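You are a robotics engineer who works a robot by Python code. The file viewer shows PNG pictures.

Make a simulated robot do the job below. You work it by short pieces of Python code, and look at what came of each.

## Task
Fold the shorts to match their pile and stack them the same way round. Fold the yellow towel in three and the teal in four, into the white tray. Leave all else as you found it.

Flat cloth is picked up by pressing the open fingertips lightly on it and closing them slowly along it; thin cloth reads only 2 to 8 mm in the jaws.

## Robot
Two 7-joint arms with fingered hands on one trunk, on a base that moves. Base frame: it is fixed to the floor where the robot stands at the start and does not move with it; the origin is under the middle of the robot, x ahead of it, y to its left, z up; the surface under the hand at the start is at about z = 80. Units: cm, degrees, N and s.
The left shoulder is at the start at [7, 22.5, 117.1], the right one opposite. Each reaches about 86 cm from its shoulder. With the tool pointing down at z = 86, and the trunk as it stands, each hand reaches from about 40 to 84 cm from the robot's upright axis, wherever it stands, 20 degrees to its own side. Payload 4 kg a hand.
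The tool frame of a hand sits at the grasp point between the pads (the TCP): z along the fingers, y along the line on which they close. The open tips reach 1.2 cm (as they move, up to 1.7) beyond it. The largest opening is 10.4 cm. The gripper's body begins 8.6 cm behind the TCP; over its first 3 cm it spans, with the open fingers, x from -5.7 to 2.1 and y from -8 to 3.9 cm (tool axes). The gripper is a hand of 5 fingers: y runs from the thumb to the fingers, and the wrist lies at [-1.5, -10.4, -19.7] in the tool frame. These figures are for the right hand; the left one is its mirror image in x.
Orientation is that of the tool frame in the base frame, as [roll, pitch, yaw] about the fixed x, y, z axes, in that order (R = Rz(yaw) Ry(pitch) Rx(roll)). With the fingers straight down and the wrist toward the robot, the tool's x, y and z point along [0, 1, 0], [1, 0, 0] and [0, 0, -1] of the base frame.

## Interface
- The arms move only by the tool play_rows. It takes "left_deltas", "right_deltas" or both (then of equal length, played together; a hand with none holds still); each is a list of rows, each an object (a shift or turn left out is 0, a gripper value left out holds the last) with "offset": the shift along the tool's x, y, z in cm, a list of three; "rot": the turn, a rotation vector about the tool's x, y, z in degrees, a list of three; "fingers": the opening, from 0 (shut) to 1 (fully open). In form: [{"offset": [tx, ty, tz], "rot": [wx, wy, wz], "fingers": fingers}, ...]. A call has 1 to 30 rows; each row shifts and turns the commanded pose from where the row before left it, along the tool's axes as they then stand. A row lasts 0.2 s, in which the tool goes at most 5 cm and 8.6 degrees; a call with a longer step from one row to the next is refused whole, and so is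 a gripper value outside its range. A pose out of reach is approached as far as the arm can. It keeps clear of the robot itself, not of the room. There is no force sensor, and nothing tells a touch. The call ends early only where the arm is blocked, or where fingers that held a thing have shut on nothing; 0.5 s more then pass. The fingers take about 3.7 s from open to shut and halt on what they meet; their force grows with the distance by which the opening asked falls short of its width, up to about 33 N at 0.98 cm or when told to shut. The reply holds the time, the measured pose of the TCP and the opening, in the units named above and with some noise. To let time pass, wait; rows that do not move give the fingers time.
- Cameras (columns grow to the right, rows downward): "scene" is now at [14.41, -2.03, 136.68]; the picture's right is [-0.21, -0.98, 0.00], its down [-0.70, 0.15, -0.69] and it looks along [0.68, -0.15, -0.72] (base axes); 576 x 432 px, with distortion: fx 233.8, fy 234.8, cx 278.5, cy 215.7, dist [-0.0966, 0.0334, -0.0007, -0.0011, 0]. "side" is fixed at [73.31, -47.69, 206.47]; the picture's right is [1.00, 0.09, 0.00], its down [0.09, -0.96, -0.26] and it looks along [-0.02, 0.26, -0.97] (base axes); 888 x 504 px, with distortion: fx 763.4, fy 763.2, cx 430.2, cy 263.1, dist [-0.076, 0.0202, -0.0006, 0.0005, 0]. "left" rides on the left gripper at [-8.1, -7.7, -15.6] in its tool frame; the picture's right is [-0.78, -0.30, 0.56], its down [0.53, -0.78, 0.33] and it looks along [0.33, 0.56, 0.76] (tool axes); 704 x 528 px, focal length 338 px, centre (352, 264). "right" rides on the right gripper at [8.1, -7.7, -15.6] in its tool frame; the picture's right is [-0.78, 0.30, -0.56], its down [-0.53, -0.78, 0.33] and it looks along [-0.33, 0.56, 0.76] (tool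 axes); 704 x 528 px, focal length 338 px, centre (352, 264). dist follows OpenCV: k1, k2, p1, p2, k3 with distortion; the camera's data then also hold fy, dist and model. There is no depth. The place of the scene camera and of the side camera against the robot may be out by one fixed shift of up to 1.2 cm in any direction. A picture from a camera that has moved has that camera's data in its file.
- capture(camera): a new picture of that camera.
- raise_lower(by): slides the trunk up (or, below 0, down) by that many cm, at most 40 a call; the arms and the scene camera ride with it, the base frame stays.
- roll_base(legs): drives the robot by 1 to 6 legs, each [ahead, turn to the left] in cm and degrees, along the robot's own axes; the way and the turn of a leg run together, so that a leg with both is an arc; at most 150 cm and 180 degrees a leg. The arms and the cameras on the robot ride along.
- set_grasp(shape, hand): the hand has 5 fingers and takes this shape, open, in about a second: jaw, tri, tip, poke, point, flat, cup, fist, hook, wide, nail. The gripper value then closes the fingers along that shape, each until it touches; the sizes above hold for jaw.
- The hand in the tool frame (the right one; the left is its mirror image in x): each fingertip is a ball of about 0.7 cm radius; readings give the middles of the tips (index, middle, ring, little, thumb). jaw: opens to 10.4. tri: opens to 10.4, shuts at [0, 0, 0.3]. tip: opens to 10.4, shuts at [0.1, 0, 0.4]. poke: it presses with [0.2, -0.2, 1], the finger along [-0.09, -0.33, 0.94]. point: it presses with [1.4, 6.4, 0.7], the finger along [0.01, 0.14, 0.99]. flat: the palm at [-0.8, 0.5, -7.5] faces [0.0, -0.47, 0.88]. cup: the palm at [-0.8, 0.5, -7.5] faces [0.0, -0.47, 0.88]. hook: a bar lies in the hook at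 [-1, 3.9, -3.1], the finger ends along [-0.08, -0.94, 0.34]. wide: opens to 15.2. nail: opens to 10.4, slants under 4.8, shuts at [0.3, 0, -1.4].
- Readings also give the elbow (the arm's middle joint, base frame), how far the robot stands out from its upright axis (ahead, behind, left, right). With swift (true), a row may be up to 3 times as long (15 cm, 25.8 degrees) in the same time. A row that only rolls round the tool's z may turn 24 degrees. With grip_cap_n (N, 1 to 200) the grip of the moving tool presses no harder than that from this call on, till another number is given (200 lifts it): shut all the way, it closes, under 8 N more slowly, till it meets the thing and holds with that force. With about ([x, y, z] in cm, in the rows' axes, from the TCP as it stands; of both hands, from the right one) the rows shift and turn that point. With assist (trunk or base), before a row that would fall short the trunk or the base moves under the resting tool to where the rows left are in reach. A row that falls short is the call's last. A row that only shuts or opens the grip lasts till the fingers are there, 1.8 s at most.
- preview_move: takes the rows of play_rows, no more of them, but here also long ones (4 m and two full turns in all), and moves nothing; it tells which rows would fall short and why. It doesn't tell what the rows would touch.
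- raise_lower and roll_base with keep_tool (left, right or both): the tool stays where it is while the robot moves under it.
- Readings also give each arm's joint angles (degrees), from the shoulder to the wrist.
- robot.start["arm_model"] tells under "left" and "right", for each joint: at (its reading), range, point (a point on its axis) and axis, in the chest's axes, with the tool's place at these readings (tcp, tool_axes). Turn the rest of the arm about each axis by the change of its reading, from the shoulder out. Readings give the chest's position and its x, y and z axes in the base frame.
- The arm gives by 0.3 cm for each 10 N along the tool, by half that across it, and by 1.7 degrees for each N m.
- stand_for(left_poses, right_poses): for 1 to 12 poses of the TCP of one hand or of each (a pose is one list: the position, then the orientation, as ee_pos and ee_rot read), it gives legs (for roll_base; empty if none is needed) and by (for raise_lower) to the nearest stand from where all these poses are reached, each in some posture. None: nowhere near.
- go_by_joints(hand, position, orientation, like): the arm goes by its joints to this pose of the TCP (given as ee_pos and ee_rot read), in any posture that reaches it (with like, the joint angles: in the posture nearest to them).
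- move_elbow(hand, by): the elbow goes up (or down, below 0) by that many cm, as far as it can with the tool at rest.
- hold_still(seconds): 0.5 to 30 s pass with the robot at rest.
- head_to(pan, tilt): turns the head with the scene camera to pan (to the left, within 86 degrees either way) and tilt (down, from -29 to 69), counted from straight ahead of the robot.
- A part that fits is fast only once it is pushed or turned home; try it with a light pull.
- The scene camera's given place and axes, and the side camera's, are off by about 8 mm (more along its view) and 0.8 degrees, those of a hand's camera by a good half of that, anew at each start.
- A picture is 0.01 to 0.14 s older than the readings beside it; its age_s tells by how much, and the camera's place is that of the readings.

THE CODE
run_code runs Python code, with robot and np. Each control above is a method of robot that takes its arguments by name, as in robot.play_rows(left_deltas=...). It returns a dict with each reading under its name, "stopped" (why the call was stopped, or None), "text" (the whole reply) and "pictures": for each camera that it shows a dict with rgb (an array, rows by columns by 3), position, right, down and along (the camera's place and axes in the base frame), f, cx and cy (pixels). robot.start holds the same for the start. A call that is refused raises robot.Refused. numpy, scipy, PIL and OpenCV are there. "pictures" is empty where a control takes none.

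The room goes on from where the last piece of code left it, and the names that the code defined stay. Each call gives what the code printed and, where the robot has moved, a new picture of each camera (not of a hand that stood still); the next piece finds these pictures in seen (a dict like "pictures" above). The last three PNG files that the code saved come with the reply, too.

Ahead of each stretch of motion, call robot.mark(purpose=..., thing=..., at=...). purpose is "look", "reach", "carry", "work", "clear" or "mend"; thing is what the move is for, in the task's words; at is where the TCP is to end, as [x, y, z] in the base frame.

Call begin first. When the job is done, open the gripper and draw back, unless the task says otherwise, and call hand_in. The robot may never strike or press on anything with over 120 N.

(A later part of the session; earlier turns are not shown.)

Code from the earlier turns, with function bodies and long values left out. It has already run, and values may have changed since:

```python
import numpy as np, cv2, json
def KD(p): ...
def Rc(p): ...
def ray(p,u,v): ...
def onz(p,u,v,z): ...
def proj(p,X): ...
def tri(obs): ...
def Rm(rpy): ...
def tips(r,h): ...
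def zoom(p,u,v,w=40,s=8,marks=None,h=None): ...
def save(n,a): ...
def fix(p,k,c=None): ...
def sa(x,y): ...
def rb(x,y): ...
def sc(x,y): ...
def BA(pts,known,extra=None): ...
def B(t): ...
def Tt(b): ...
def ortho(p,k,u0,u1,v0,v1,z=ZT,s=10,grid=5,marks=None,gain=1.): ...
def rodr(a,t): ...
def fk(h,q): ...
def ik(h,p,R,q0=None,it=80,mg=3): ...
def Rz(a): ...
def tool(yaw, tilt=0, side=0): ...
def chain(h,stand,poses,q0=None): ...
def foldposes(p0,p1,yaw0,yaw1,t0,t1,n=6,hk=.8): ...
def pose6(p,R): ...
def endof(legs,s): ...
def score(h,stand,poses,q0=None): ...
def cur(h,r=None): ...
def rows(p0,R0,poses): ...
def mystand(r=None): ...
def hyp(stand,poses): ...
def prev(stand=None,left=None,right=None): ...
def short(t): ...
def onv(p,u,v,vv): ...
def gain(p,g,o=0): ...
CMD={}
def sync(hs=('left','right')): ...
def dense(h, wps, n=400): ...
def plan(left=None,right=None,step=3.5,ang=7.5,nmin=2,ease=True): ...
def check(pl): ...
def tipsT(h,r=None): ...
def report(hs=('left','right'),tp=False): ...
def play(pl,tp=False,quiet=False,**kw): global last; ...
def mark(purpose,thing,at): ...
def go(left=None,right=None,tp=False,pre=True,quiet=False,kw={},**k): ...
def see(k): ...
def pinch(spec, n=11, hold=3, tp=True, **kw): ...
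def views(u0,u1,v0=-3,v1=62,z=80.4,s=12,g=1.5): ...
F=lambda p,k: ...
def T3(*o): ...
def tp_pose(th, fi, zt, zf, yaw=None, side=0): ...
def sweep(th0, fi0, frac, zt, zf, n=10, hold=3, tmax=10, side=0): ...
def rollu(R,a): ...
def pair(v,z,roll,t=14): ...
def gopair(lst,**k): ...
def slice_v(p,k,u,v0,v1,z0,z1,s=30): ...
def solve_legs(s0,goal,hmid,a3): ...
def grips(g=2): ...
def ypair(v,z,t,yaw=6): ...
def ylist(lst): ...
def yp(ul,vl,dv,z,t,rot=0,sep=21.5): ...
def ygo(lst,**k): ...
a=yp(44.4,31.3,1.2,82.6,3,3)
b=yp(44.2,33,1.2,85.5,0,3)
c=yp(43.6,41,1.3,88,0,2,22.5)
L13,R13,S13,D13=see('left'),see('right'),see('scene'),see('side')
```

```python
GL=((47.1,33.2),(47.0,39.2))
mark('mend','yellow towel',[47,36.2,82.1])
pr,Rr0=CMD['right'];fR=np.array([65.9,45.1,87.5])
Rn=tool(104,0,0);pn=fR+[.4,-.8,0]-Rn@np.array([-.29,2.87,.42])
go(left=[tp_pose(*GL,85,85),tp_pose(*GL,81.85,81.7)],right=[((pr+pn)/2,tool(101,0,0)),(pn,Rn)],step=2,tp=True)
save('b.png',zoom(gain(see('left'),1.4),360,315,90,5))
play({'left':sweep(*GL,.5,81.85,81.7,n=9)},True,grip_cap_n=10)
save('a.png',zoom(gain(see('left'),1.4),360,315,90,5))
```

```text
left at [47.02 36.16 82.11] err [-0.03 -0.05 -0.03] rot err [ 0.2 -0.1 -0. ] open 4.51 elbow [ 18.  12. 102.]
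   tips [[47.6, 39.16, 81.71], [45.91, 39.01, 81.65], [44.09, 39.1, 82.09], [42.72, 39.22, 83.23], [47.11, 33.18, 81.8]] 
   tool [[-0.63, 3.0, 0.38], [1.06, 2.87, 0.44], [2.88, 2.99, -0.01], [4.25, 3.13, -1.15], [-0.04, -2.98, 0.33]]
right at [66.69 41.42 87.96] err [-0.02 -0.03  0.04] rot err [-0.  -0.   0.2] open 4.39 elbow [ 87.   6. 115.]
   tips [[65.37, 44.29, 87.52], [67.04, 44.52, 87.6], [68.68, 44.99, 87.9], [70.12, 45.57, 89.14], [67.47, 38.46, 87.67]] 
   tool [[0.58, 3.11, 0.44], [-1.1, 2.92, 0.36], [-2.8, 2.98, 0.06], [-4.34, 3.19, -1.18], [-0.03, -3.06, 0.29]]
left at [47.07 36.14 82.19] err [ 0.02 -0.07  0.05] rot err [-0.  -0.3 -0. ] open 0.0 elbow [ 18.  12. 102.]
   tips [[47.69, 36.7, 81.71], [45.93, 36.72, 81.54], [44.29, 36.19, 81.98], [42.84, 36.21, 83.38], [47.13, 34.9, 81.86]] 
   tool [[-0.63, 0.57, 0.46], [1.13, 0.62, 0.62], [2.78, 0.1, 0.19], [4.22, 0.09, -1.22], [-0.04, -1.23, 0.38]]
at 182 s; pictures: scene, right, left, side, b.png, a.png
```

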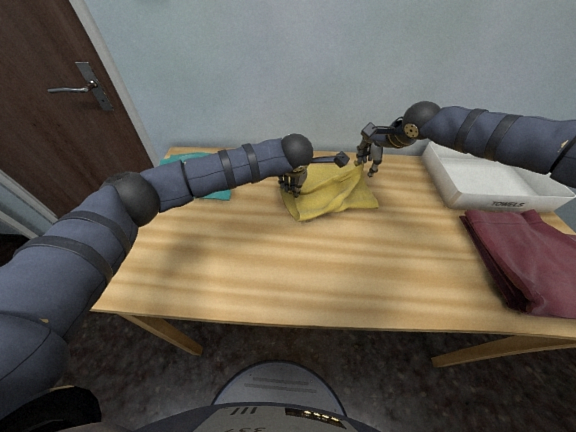

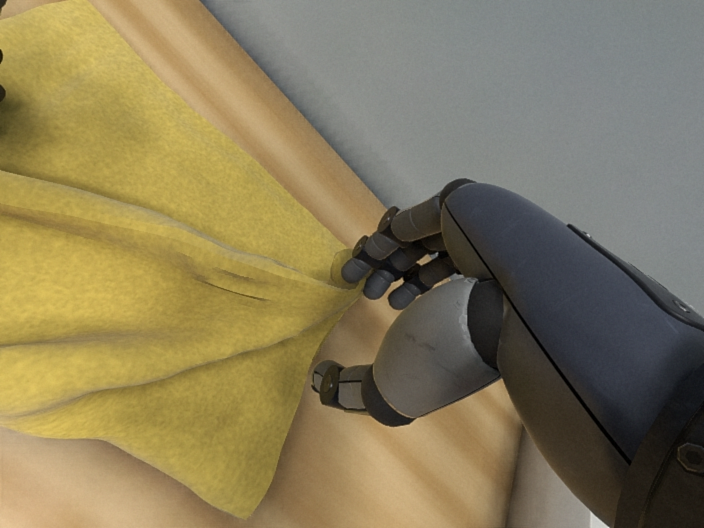

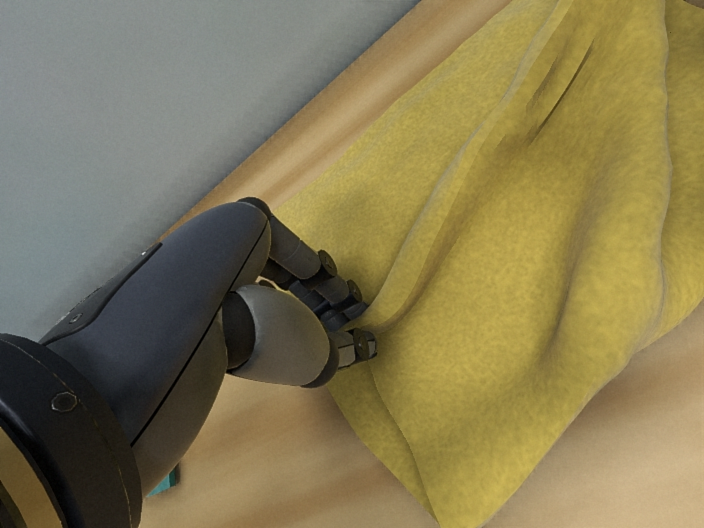

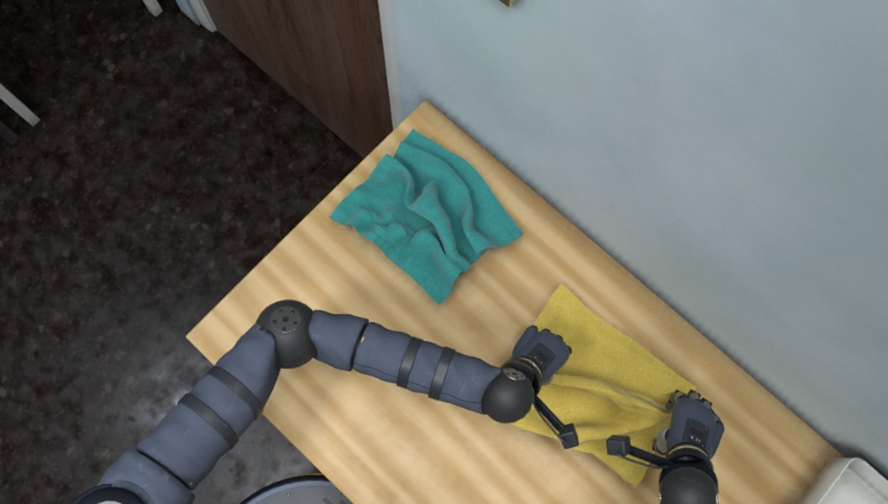

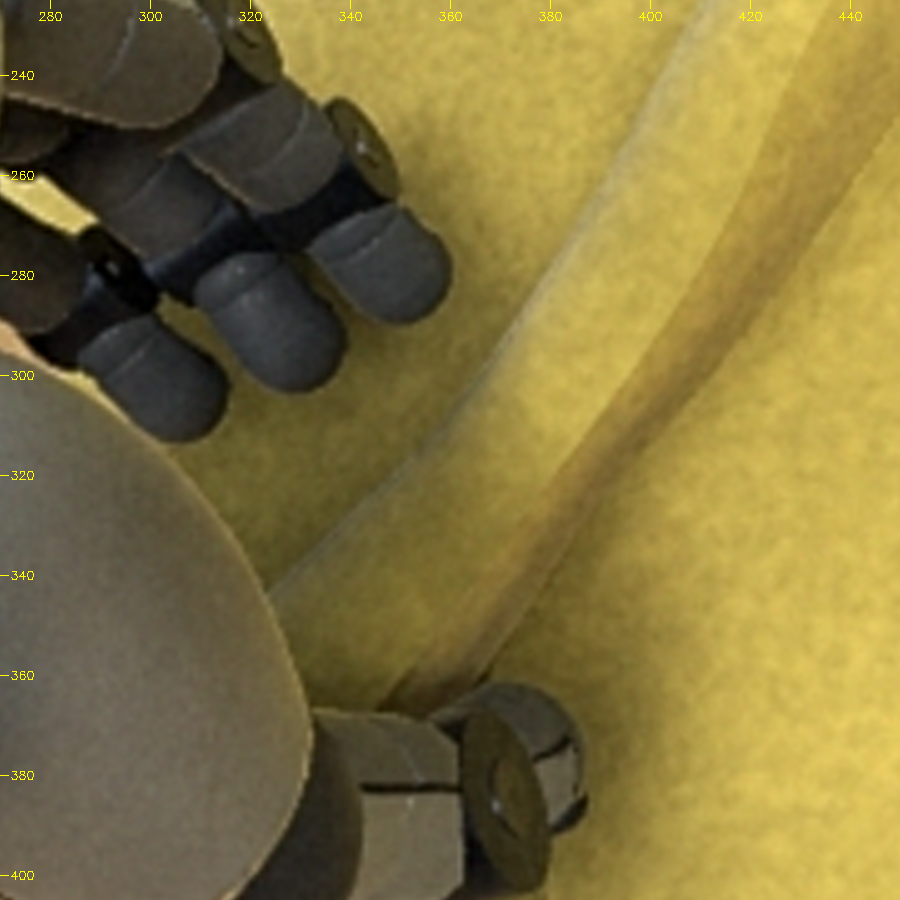

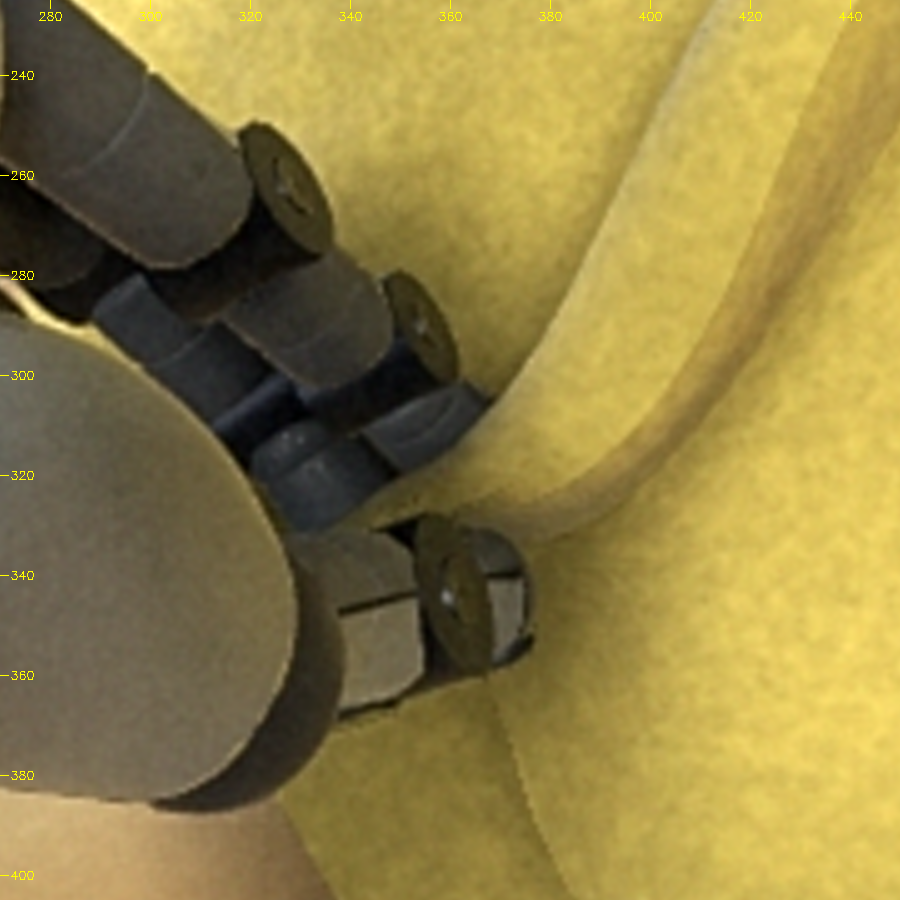

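```python
def rf(f,yaw,t=0):
    R=tool(yaw,t,0);return (np.array(f,float)-R@np.array([-.29,2.9,.42]),R)
mark('mend','yellow towel',[56,33,100])
go(left=[([46.3,35.5,88],tool(89,3,0)),([45,33.5,95],tool(86,8,0)),([44.6,31,100],tool(85,12,0))],
   right=[rf([66.8,42,90.5],102,3),rf([67.5,37,96],99,8),rf([67.8,32.5,101],97,12)],step=2,tp=True)
```

```text
left at [44.55 30.97 99.99] err [-0.05 -0.03 -0.01] rot err [ 0.1 -0.  -0. ] open 0.0 elbow [ 12.  12. 109.]
   tips [[45.23, 31.57, 99.66], [43.58, 31.75, 99.59], [41.79, 31.35, 99.83], [40.33, 31.18, 101.2], [44.55, 29.97, 99.36]] 
   tool [[-0.63, 0.57, 0.46], [1.03, 0.59, 0.54], [2.78, 0.1, 0.19], [4.22, 0.09, -1.22], [-0.09, -1.11, 0.41]]
right at [ 67.86  29.51 100.83] err [-0.01 -0.06  0.02] rot err [ 0.  -0.2  0.3] open 4.34 elbow [ 95.  -4. 119.]
   tips [[66.95, 32.47, 100.98], [68.56, 32.58, 100.95], [70.27, 32.76, 101.4], [71.8, 32.9, 102.66], [68.26, 26.6, 99.91]] 
   tool [[0.53, 3.02, 0.49], [-1.08, 2.92, 0.5], [-2.8, 2.98, 0.06], [-4.34, 3.19, -1.18], [-0.03, -3.06, 0.29]]
at 185 s; pictures: scene, right, left, side
```

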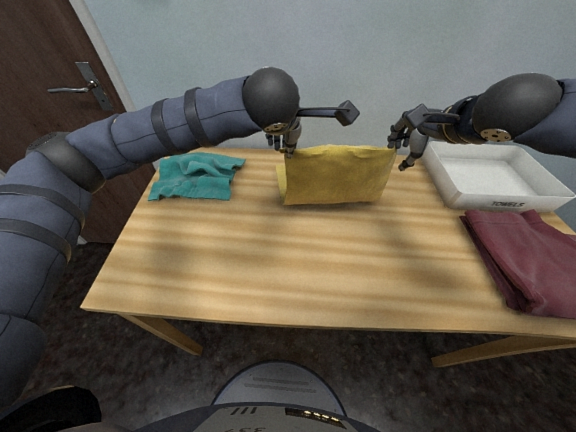

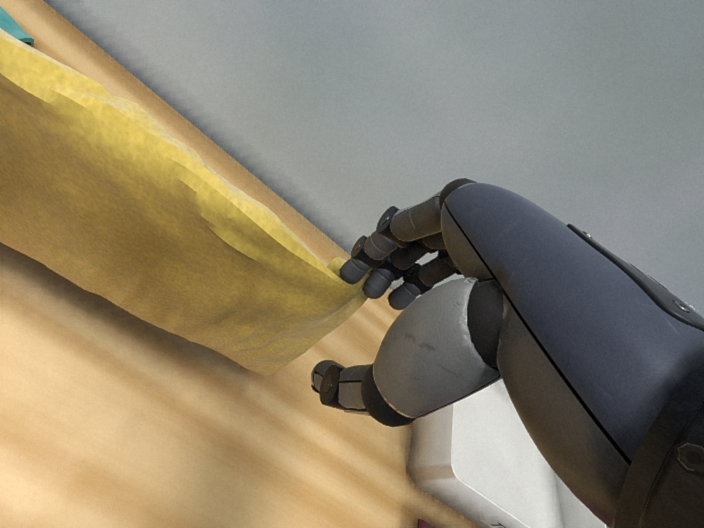

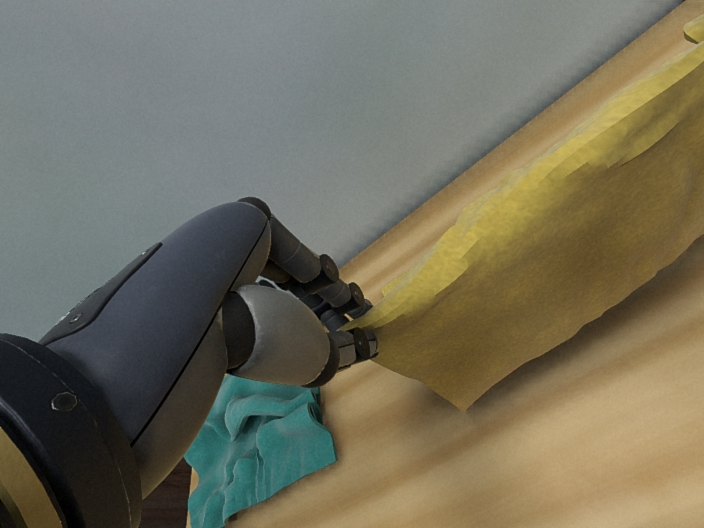

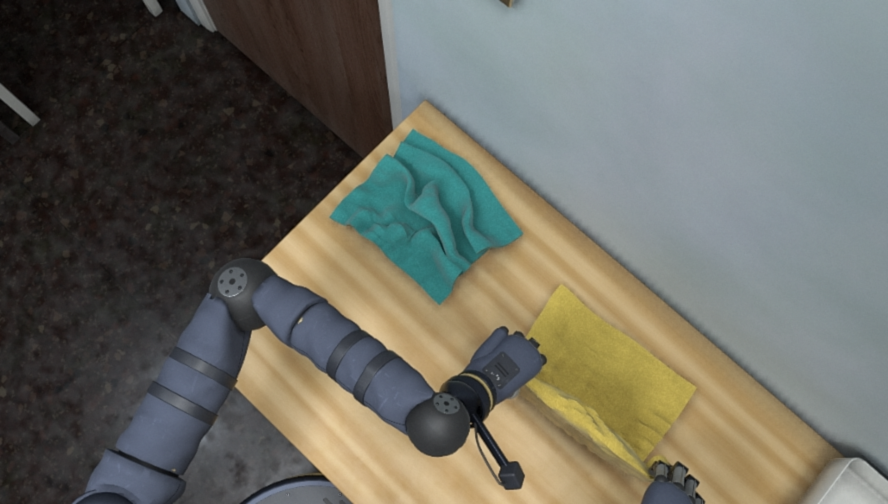

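```python
mark('mend','yellow towel',[56,33,84])
go(left=[([45,24.5,93.5],tool(85,14,0)),([45.4,19.5,87],tool(85,16,0)),([45.2,22,88.8],tool(85,18,0)),([44.8,27,88.5],tool(86,22,0)),([44.4,31,85.3],tool(87,28,0)),([44.3,32.4,83.6],tool(87,32,0))],
   right=[rf([68.3,26,94.5],97,12),rf([68.9,20.5,87.3],97,12),rf([68.6,23.5,89.3],97,10),rf([68.2,29,89],97,8),rf([67.9,33.3,85.6],97,6),rf([67.8,34.8,83.6],97,6)],step=2.2)
views(34,80,14,58,80.8,16,1.3)
```

```text
left at [44.33 32.3  83.44] err [ 0.03 -0.1  -0.16] rot err [-0.1 -0.1 -0.3] open 0.0 elbow [ 11.  10. 100.]
right at [67.88 31.77 83.62] err [ 0.01 -0.09 -0.09] rot err [-0.1 -0.1  0.2] open 4.44 elbow [ 93.   1. 114.]
at 191 s; pictures: scene, right, left, side, a.png
```

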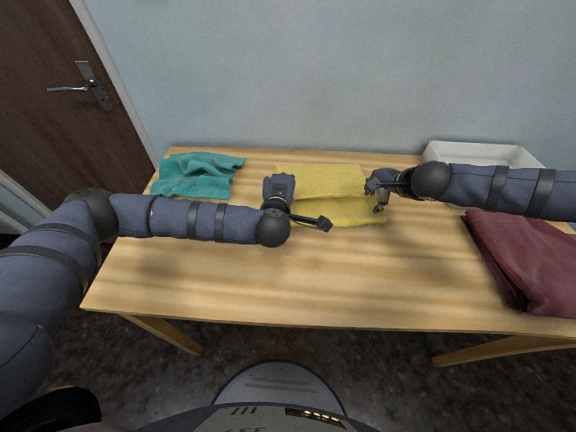

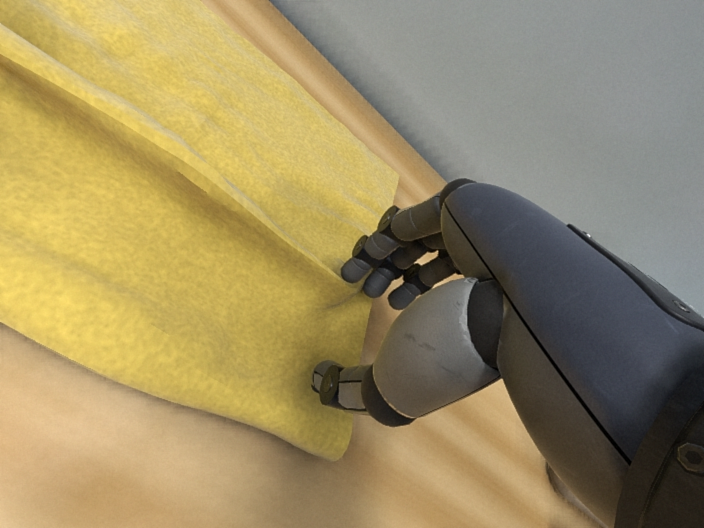

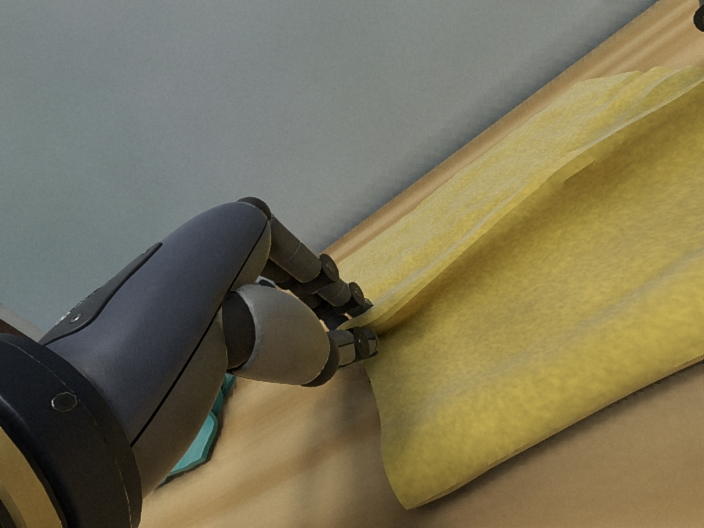

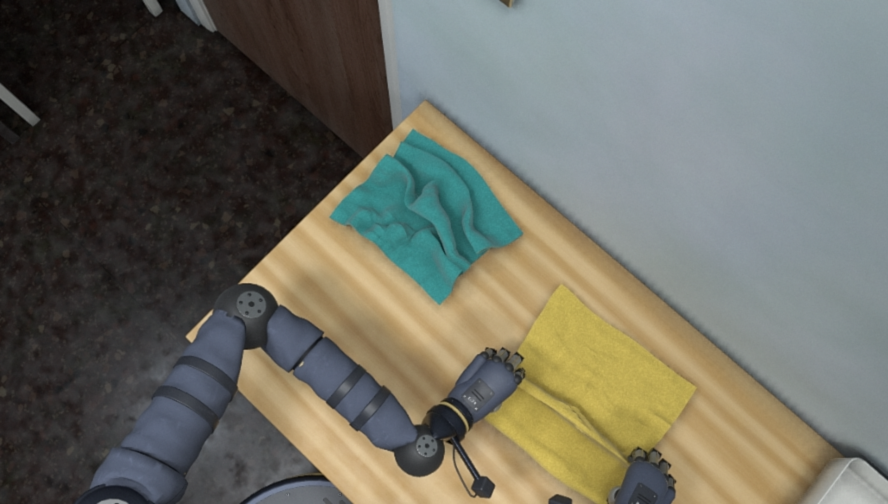

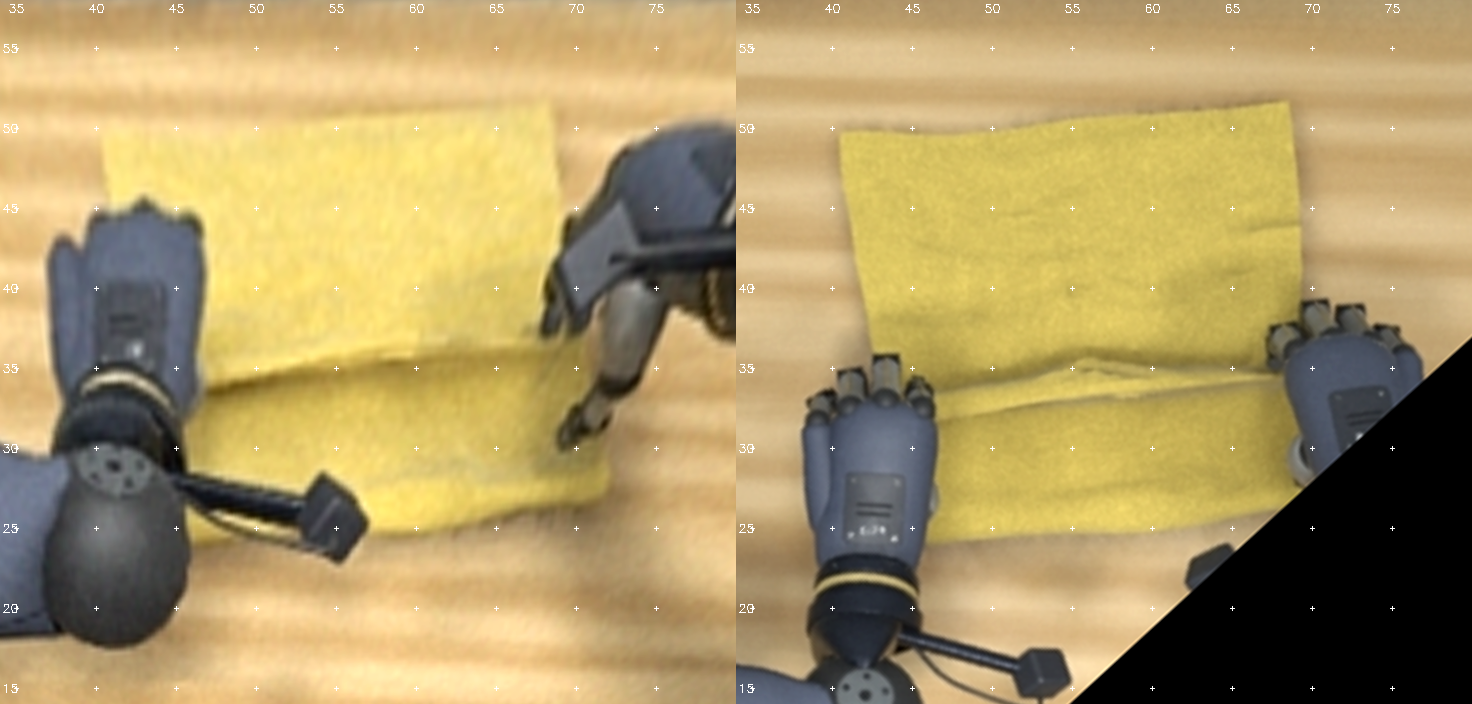

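```python
mark('mend','yellow towel',[56,31,82.8])
go(left=[([44.3,31.6,83.4],tool(87,32,0)),([44.3,31.0,82.7],tool(87,32,0))],right=[rf([67.3,33.3,83.7],97,-3),rf([67.0,32.2,82.7],97,-8)],step=.9,tp=True)
views(34,80,14,58,80.8,16,1.3)
save('b.png',np.hstack([zoom(gain(see('left'),1.4),380,335,90,4),zoom(gain(see('right'),1.3),330,300,90,4)]))
```

```text
left at [44.27 31.   82.72] err [-0.03  0.    0.02] rot err [-0.1  0.  -0.1] open 0.0 elbow [11. 10. 99.]
   tips [[45.03, 31.8, 82.65], [43.24, 31.86, 82.58], [41.51, 31.34, 82.61], [40.03, 30.67, 83.8], [44.32, 30.27, 81.79]] 
   tool [[-0.71, 0.68, 0.5], [1.08, 0.6, 0.54], [2.78, 0.1, 0.19], [4.22, 0.09, -1.22], [-0.09, -1.11, 0.41]]
right at [67.11 29.31 83.5 ] err [ 0.06 -0.06 -0.02] rot err [ 0.   0.  -0.1] open 4.49 elbow [ 91.   2. 116.]
   tips [[66.19, 32.09, 82.72], [67.85, 32.24, 82.6], [69.54, 32.57, 83.03], [71.03, 33.13, 84.22], [67.51, 26.27, 83.64]] 
   tool [[0.58, 2.95, 0.37], [-1.08, 2.92, 0.5], [-2.8, 2.98, 0.06], [-4.34, 3.19, -1.18], [-0.03, -3.06, 0.29]]
at 192 s; pictures: scene, right, left, side, a.png, b.png
```

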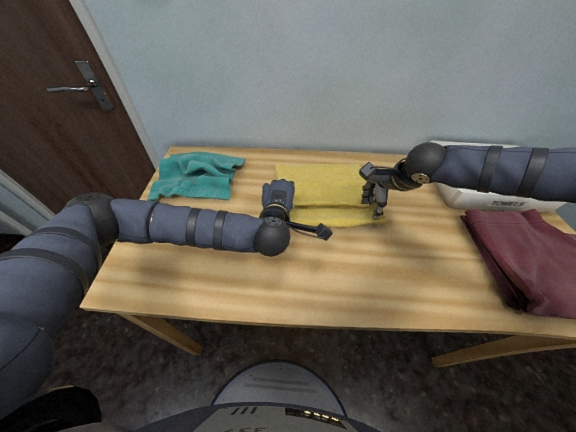

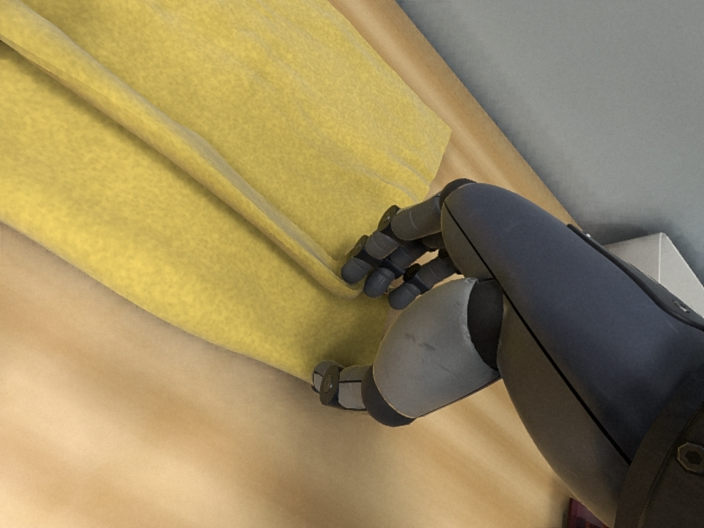

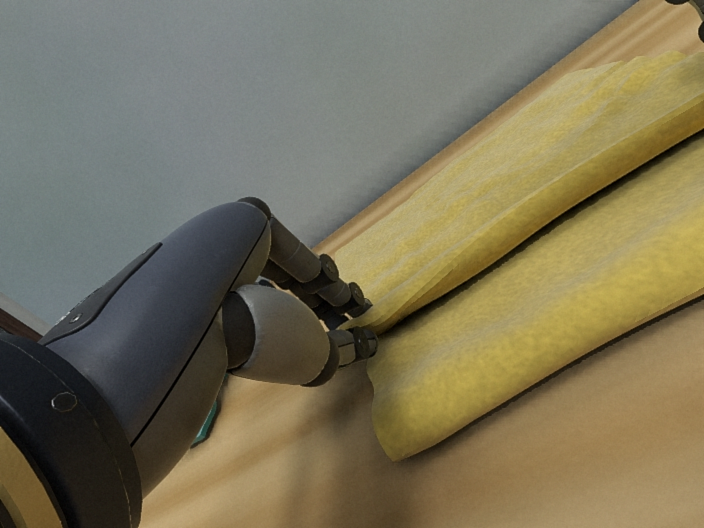

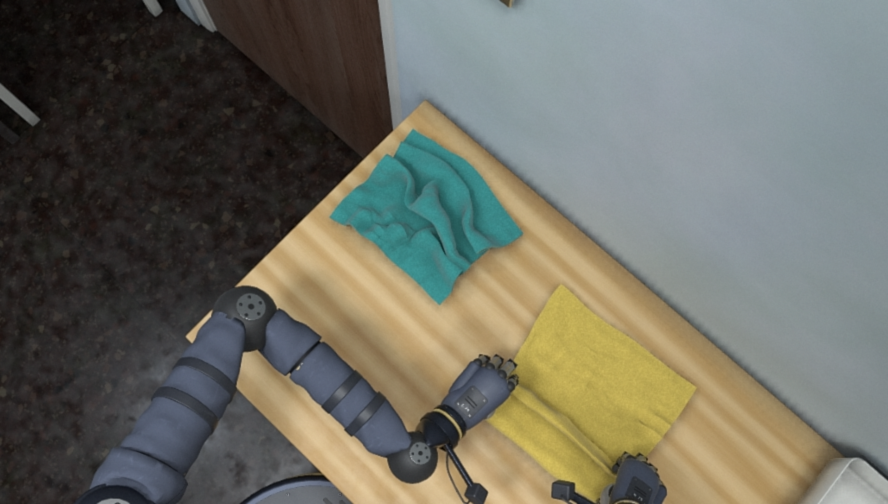

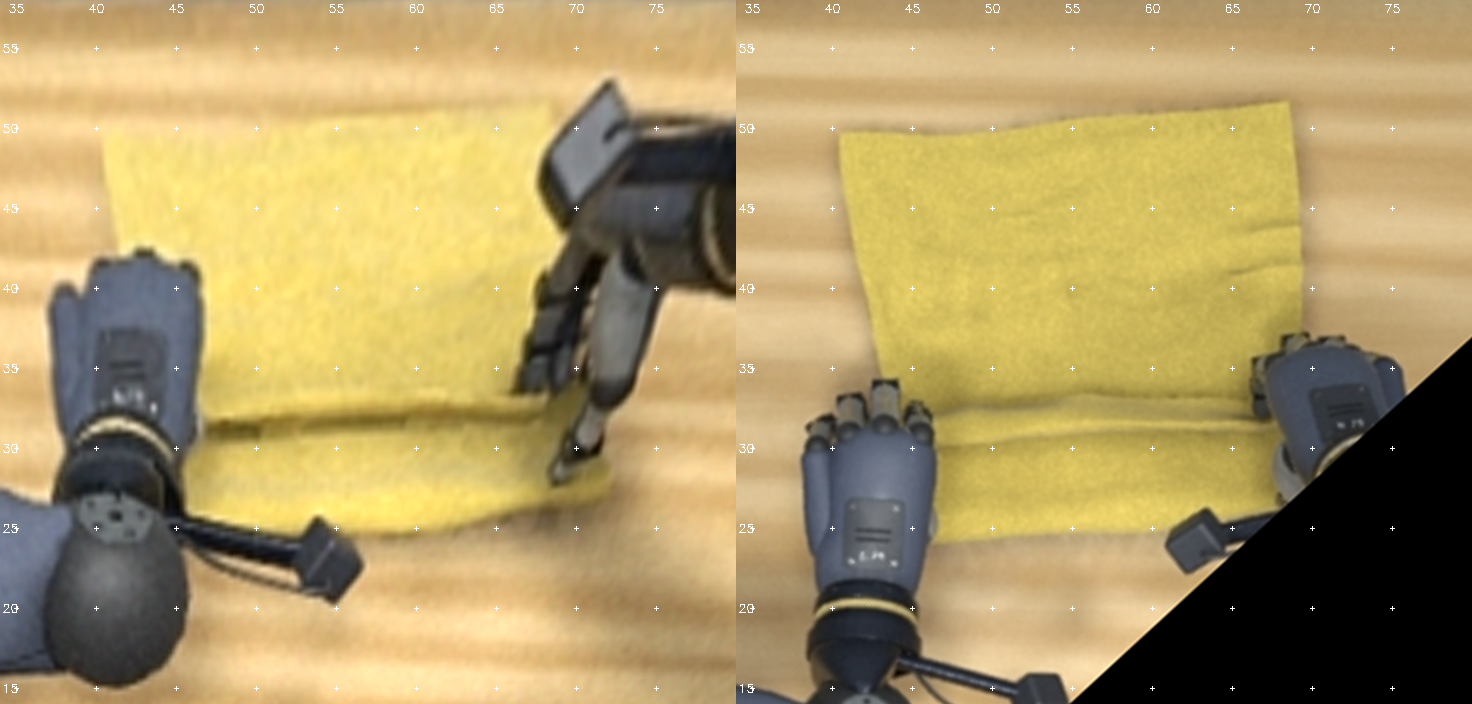

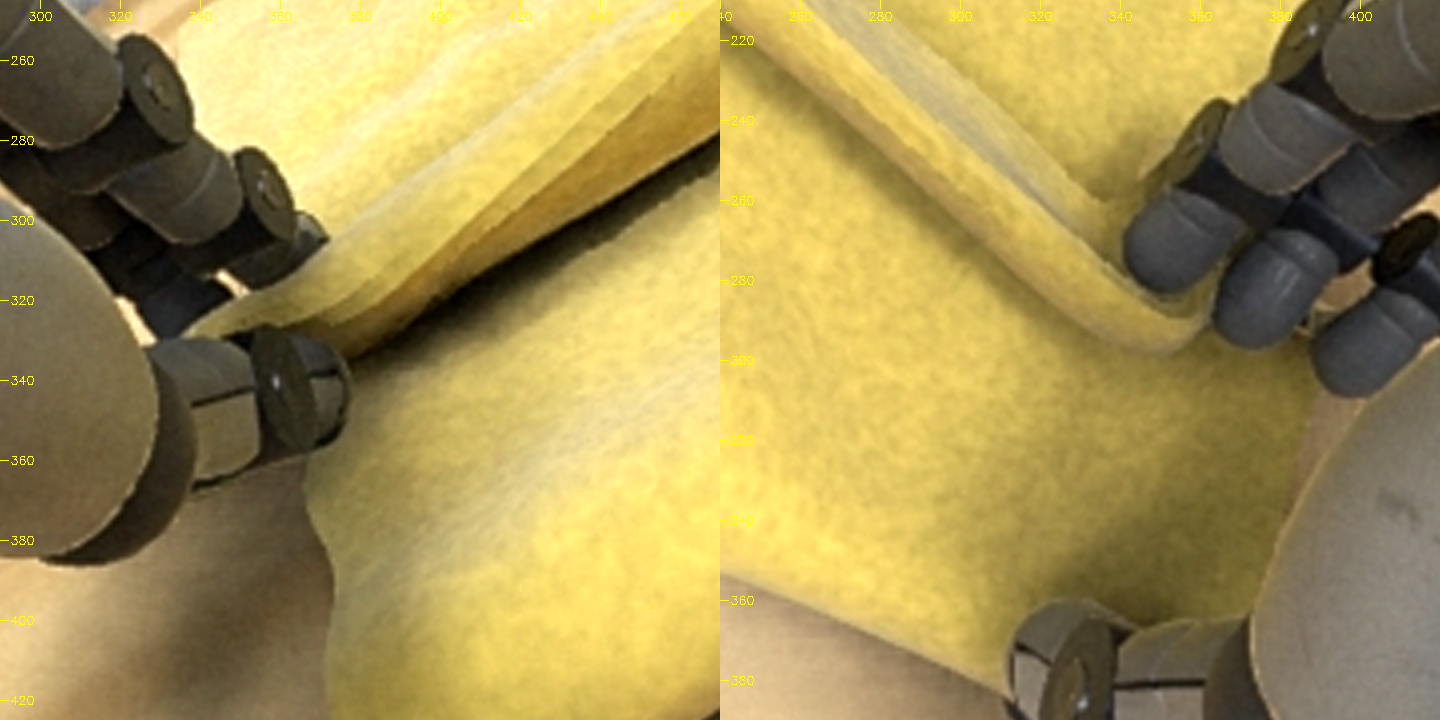

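```python
mark('mend','yellow towel',[56,33,81.6])
Lq=[tp_pose((44.4,30.0),(44.5,32.3),81.6,82.0),tp_pose((44.4,29.5),(44.6,32.8),81.15,81.2),tp_pose((44.4,29.5),(44.6,34.6),81.1,81.1),tp_pose((44.4,29.5),(44.7,36.4),81.1,81.05),tp_pose((44.4,29.5),(44.7,37.0),81.1,82.6)]
Rq=[tp_pose((67.7,28.0),(67.0,33.9),82.6,81.7),tp_pose((67.7,28.7),(67.0,34.6),81.1,81.25),tp_pose((67.7,28.7),(66.8,36.8),81.05,81.15),tp_pose((67.7,28.7),(66.6,38.9),81.05,81.3),tp_pose((67.7,28.7),(66.5,39.8),81.05,83.2)]
go(left=Lq,right=Rq,step=.6,ang=6,tp=True)
views(34,80,14,58,80.8,16,1.3)
save('b.png',np.hstack([zoom(gain(see('left'),1.4),380,315,110,3),zoom(gain(see('right'),1.3),330,300,110,3)]))
```

```text
left at [44.56 33.01 82.48] err [ 0.01 -0.17  0.27] rot err [-0.3  0.   0. ] open 6.58 elbow [ 13.  11. 102.]
   tips [[45.29, 36.74, 82.81], [43.57, 36.73, 82.86], [41.87, 36.8, 83.24], [40.46, 36.89, 84.44], [44.43, 28.99, 81.3]] 
   tool [[-0.59, 3.75, 0.44], [1.13, 3.68, 0.37], [2.83, 3.76, 0.0], [4.25, 4.04, -1.17], [-0.03, -4.17, 0.34]]
right at [67.05 34.08 82.62] err [-0.06 -0.1   0.14] rot err [-0.1 -0.  -0.1] open 9.31 elbow [ 92.   2. 112.]
   tips [[65.86, 39.34, 83.31], [67.64, 39.79, 83.3], [69.24, 39.96, 83.72], [70.71, 39.44, 85.42], [67.66, 28.48, 81.39]] 
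   tool [[0.63, 5.39, 0.37], [-1.19, 5.64, 0.43], [-2.8, 5.72, 0.02], [-4.21, 5.4, -1.78], [-0.02, -5.77, 0.1]]
at 197 s; pictures: scene, right, left, side, a.png, b.png
```

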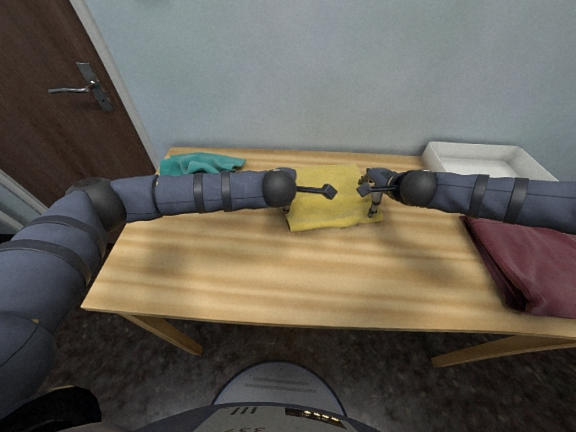

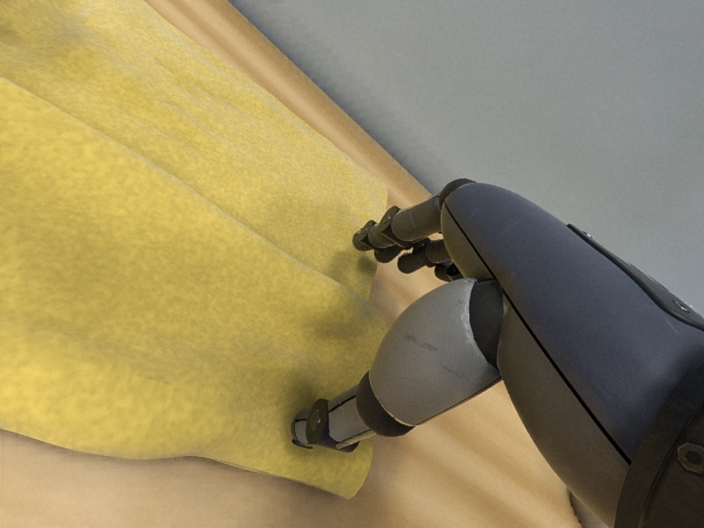

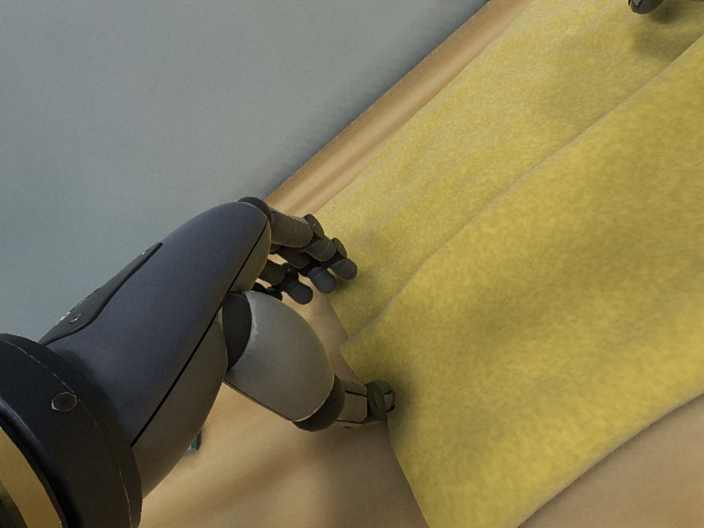

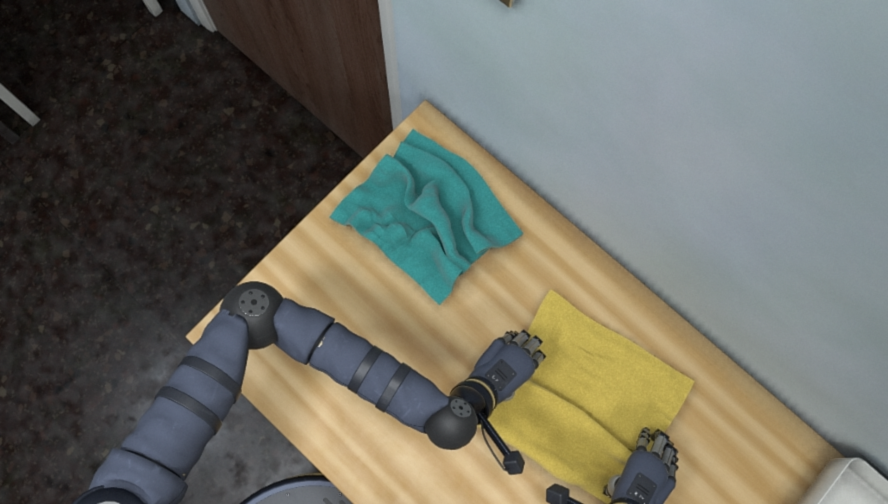

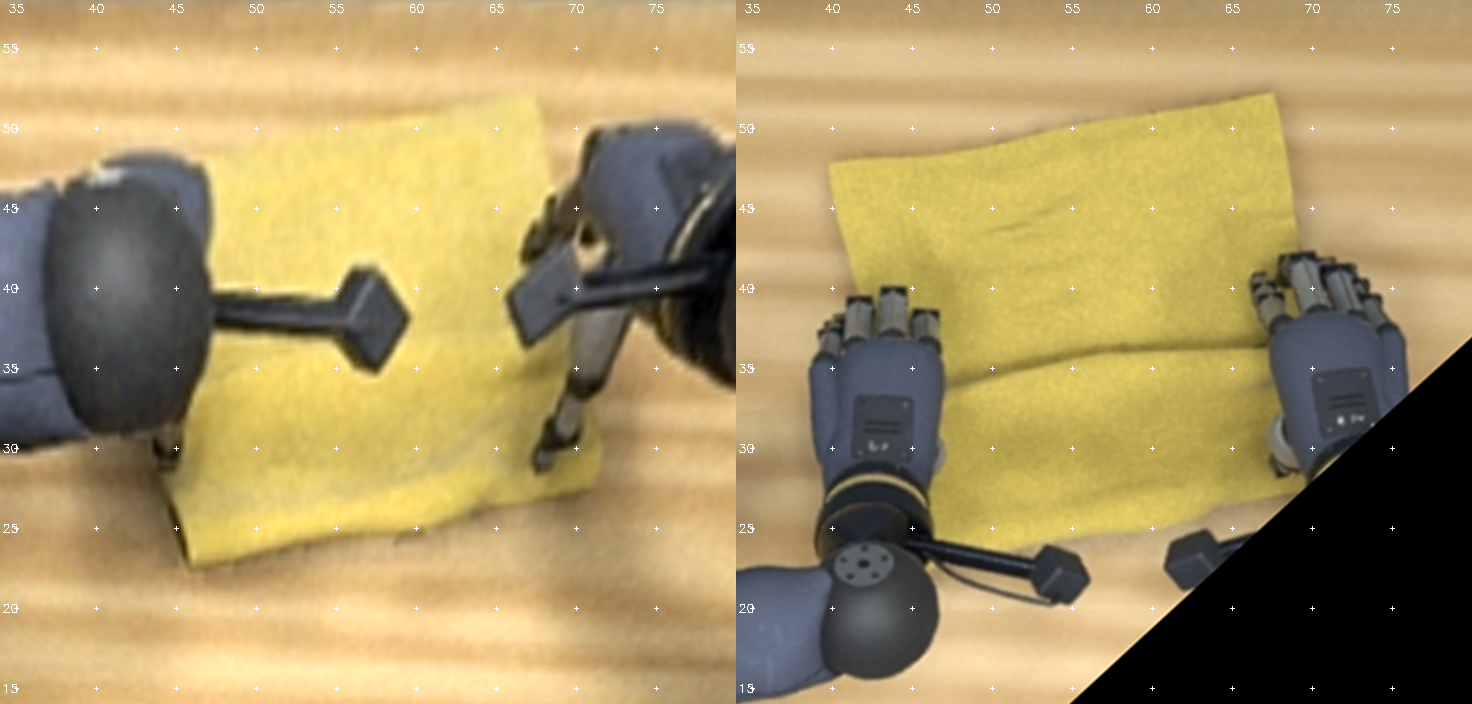

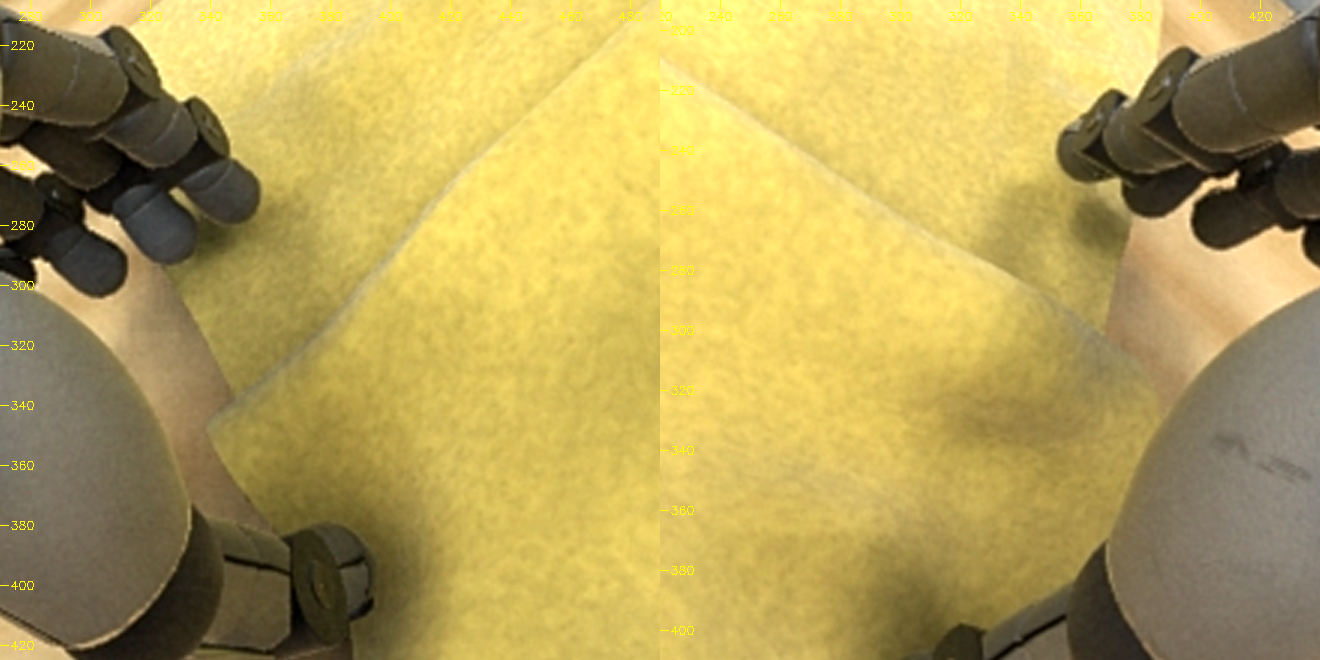

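```python
def avg(k,n=6):
    p=see(k);p=dict(p);p['rgb']=np.mean([p['rgb'].astype(float)]+[see(k)['rgb'].astype(float) for i in range(n-1)],0);return p
def con(p,lo,hi): q=dict(p);q['rgb']=np.clip((p['rgb']-lo)*255/(hi-lo),0,255).astype(np.uint8);return q
La,Ra,Da,Sa=avg('left'),avg('right'),avg('side'),avg('scene')
save('a.png',np.hstack([zoom(con(La,40,200),400,320,80,5),zoom(con(Ra,40,220),330,290,80,5)]))
save('b.png',zoom(con(Da,60,230),595,400,110,6,h=104))
save('c.png',np.hstack([ortho(con(La,30,210),'left',38,62,18,52,80.9,28,grid=2),ortho(con(Ra,30,230),'right',52,76,18,52,80.9,28,grid=2)]))
```

```text
at 197 s; pictures: a.png, b.png, c.png
```

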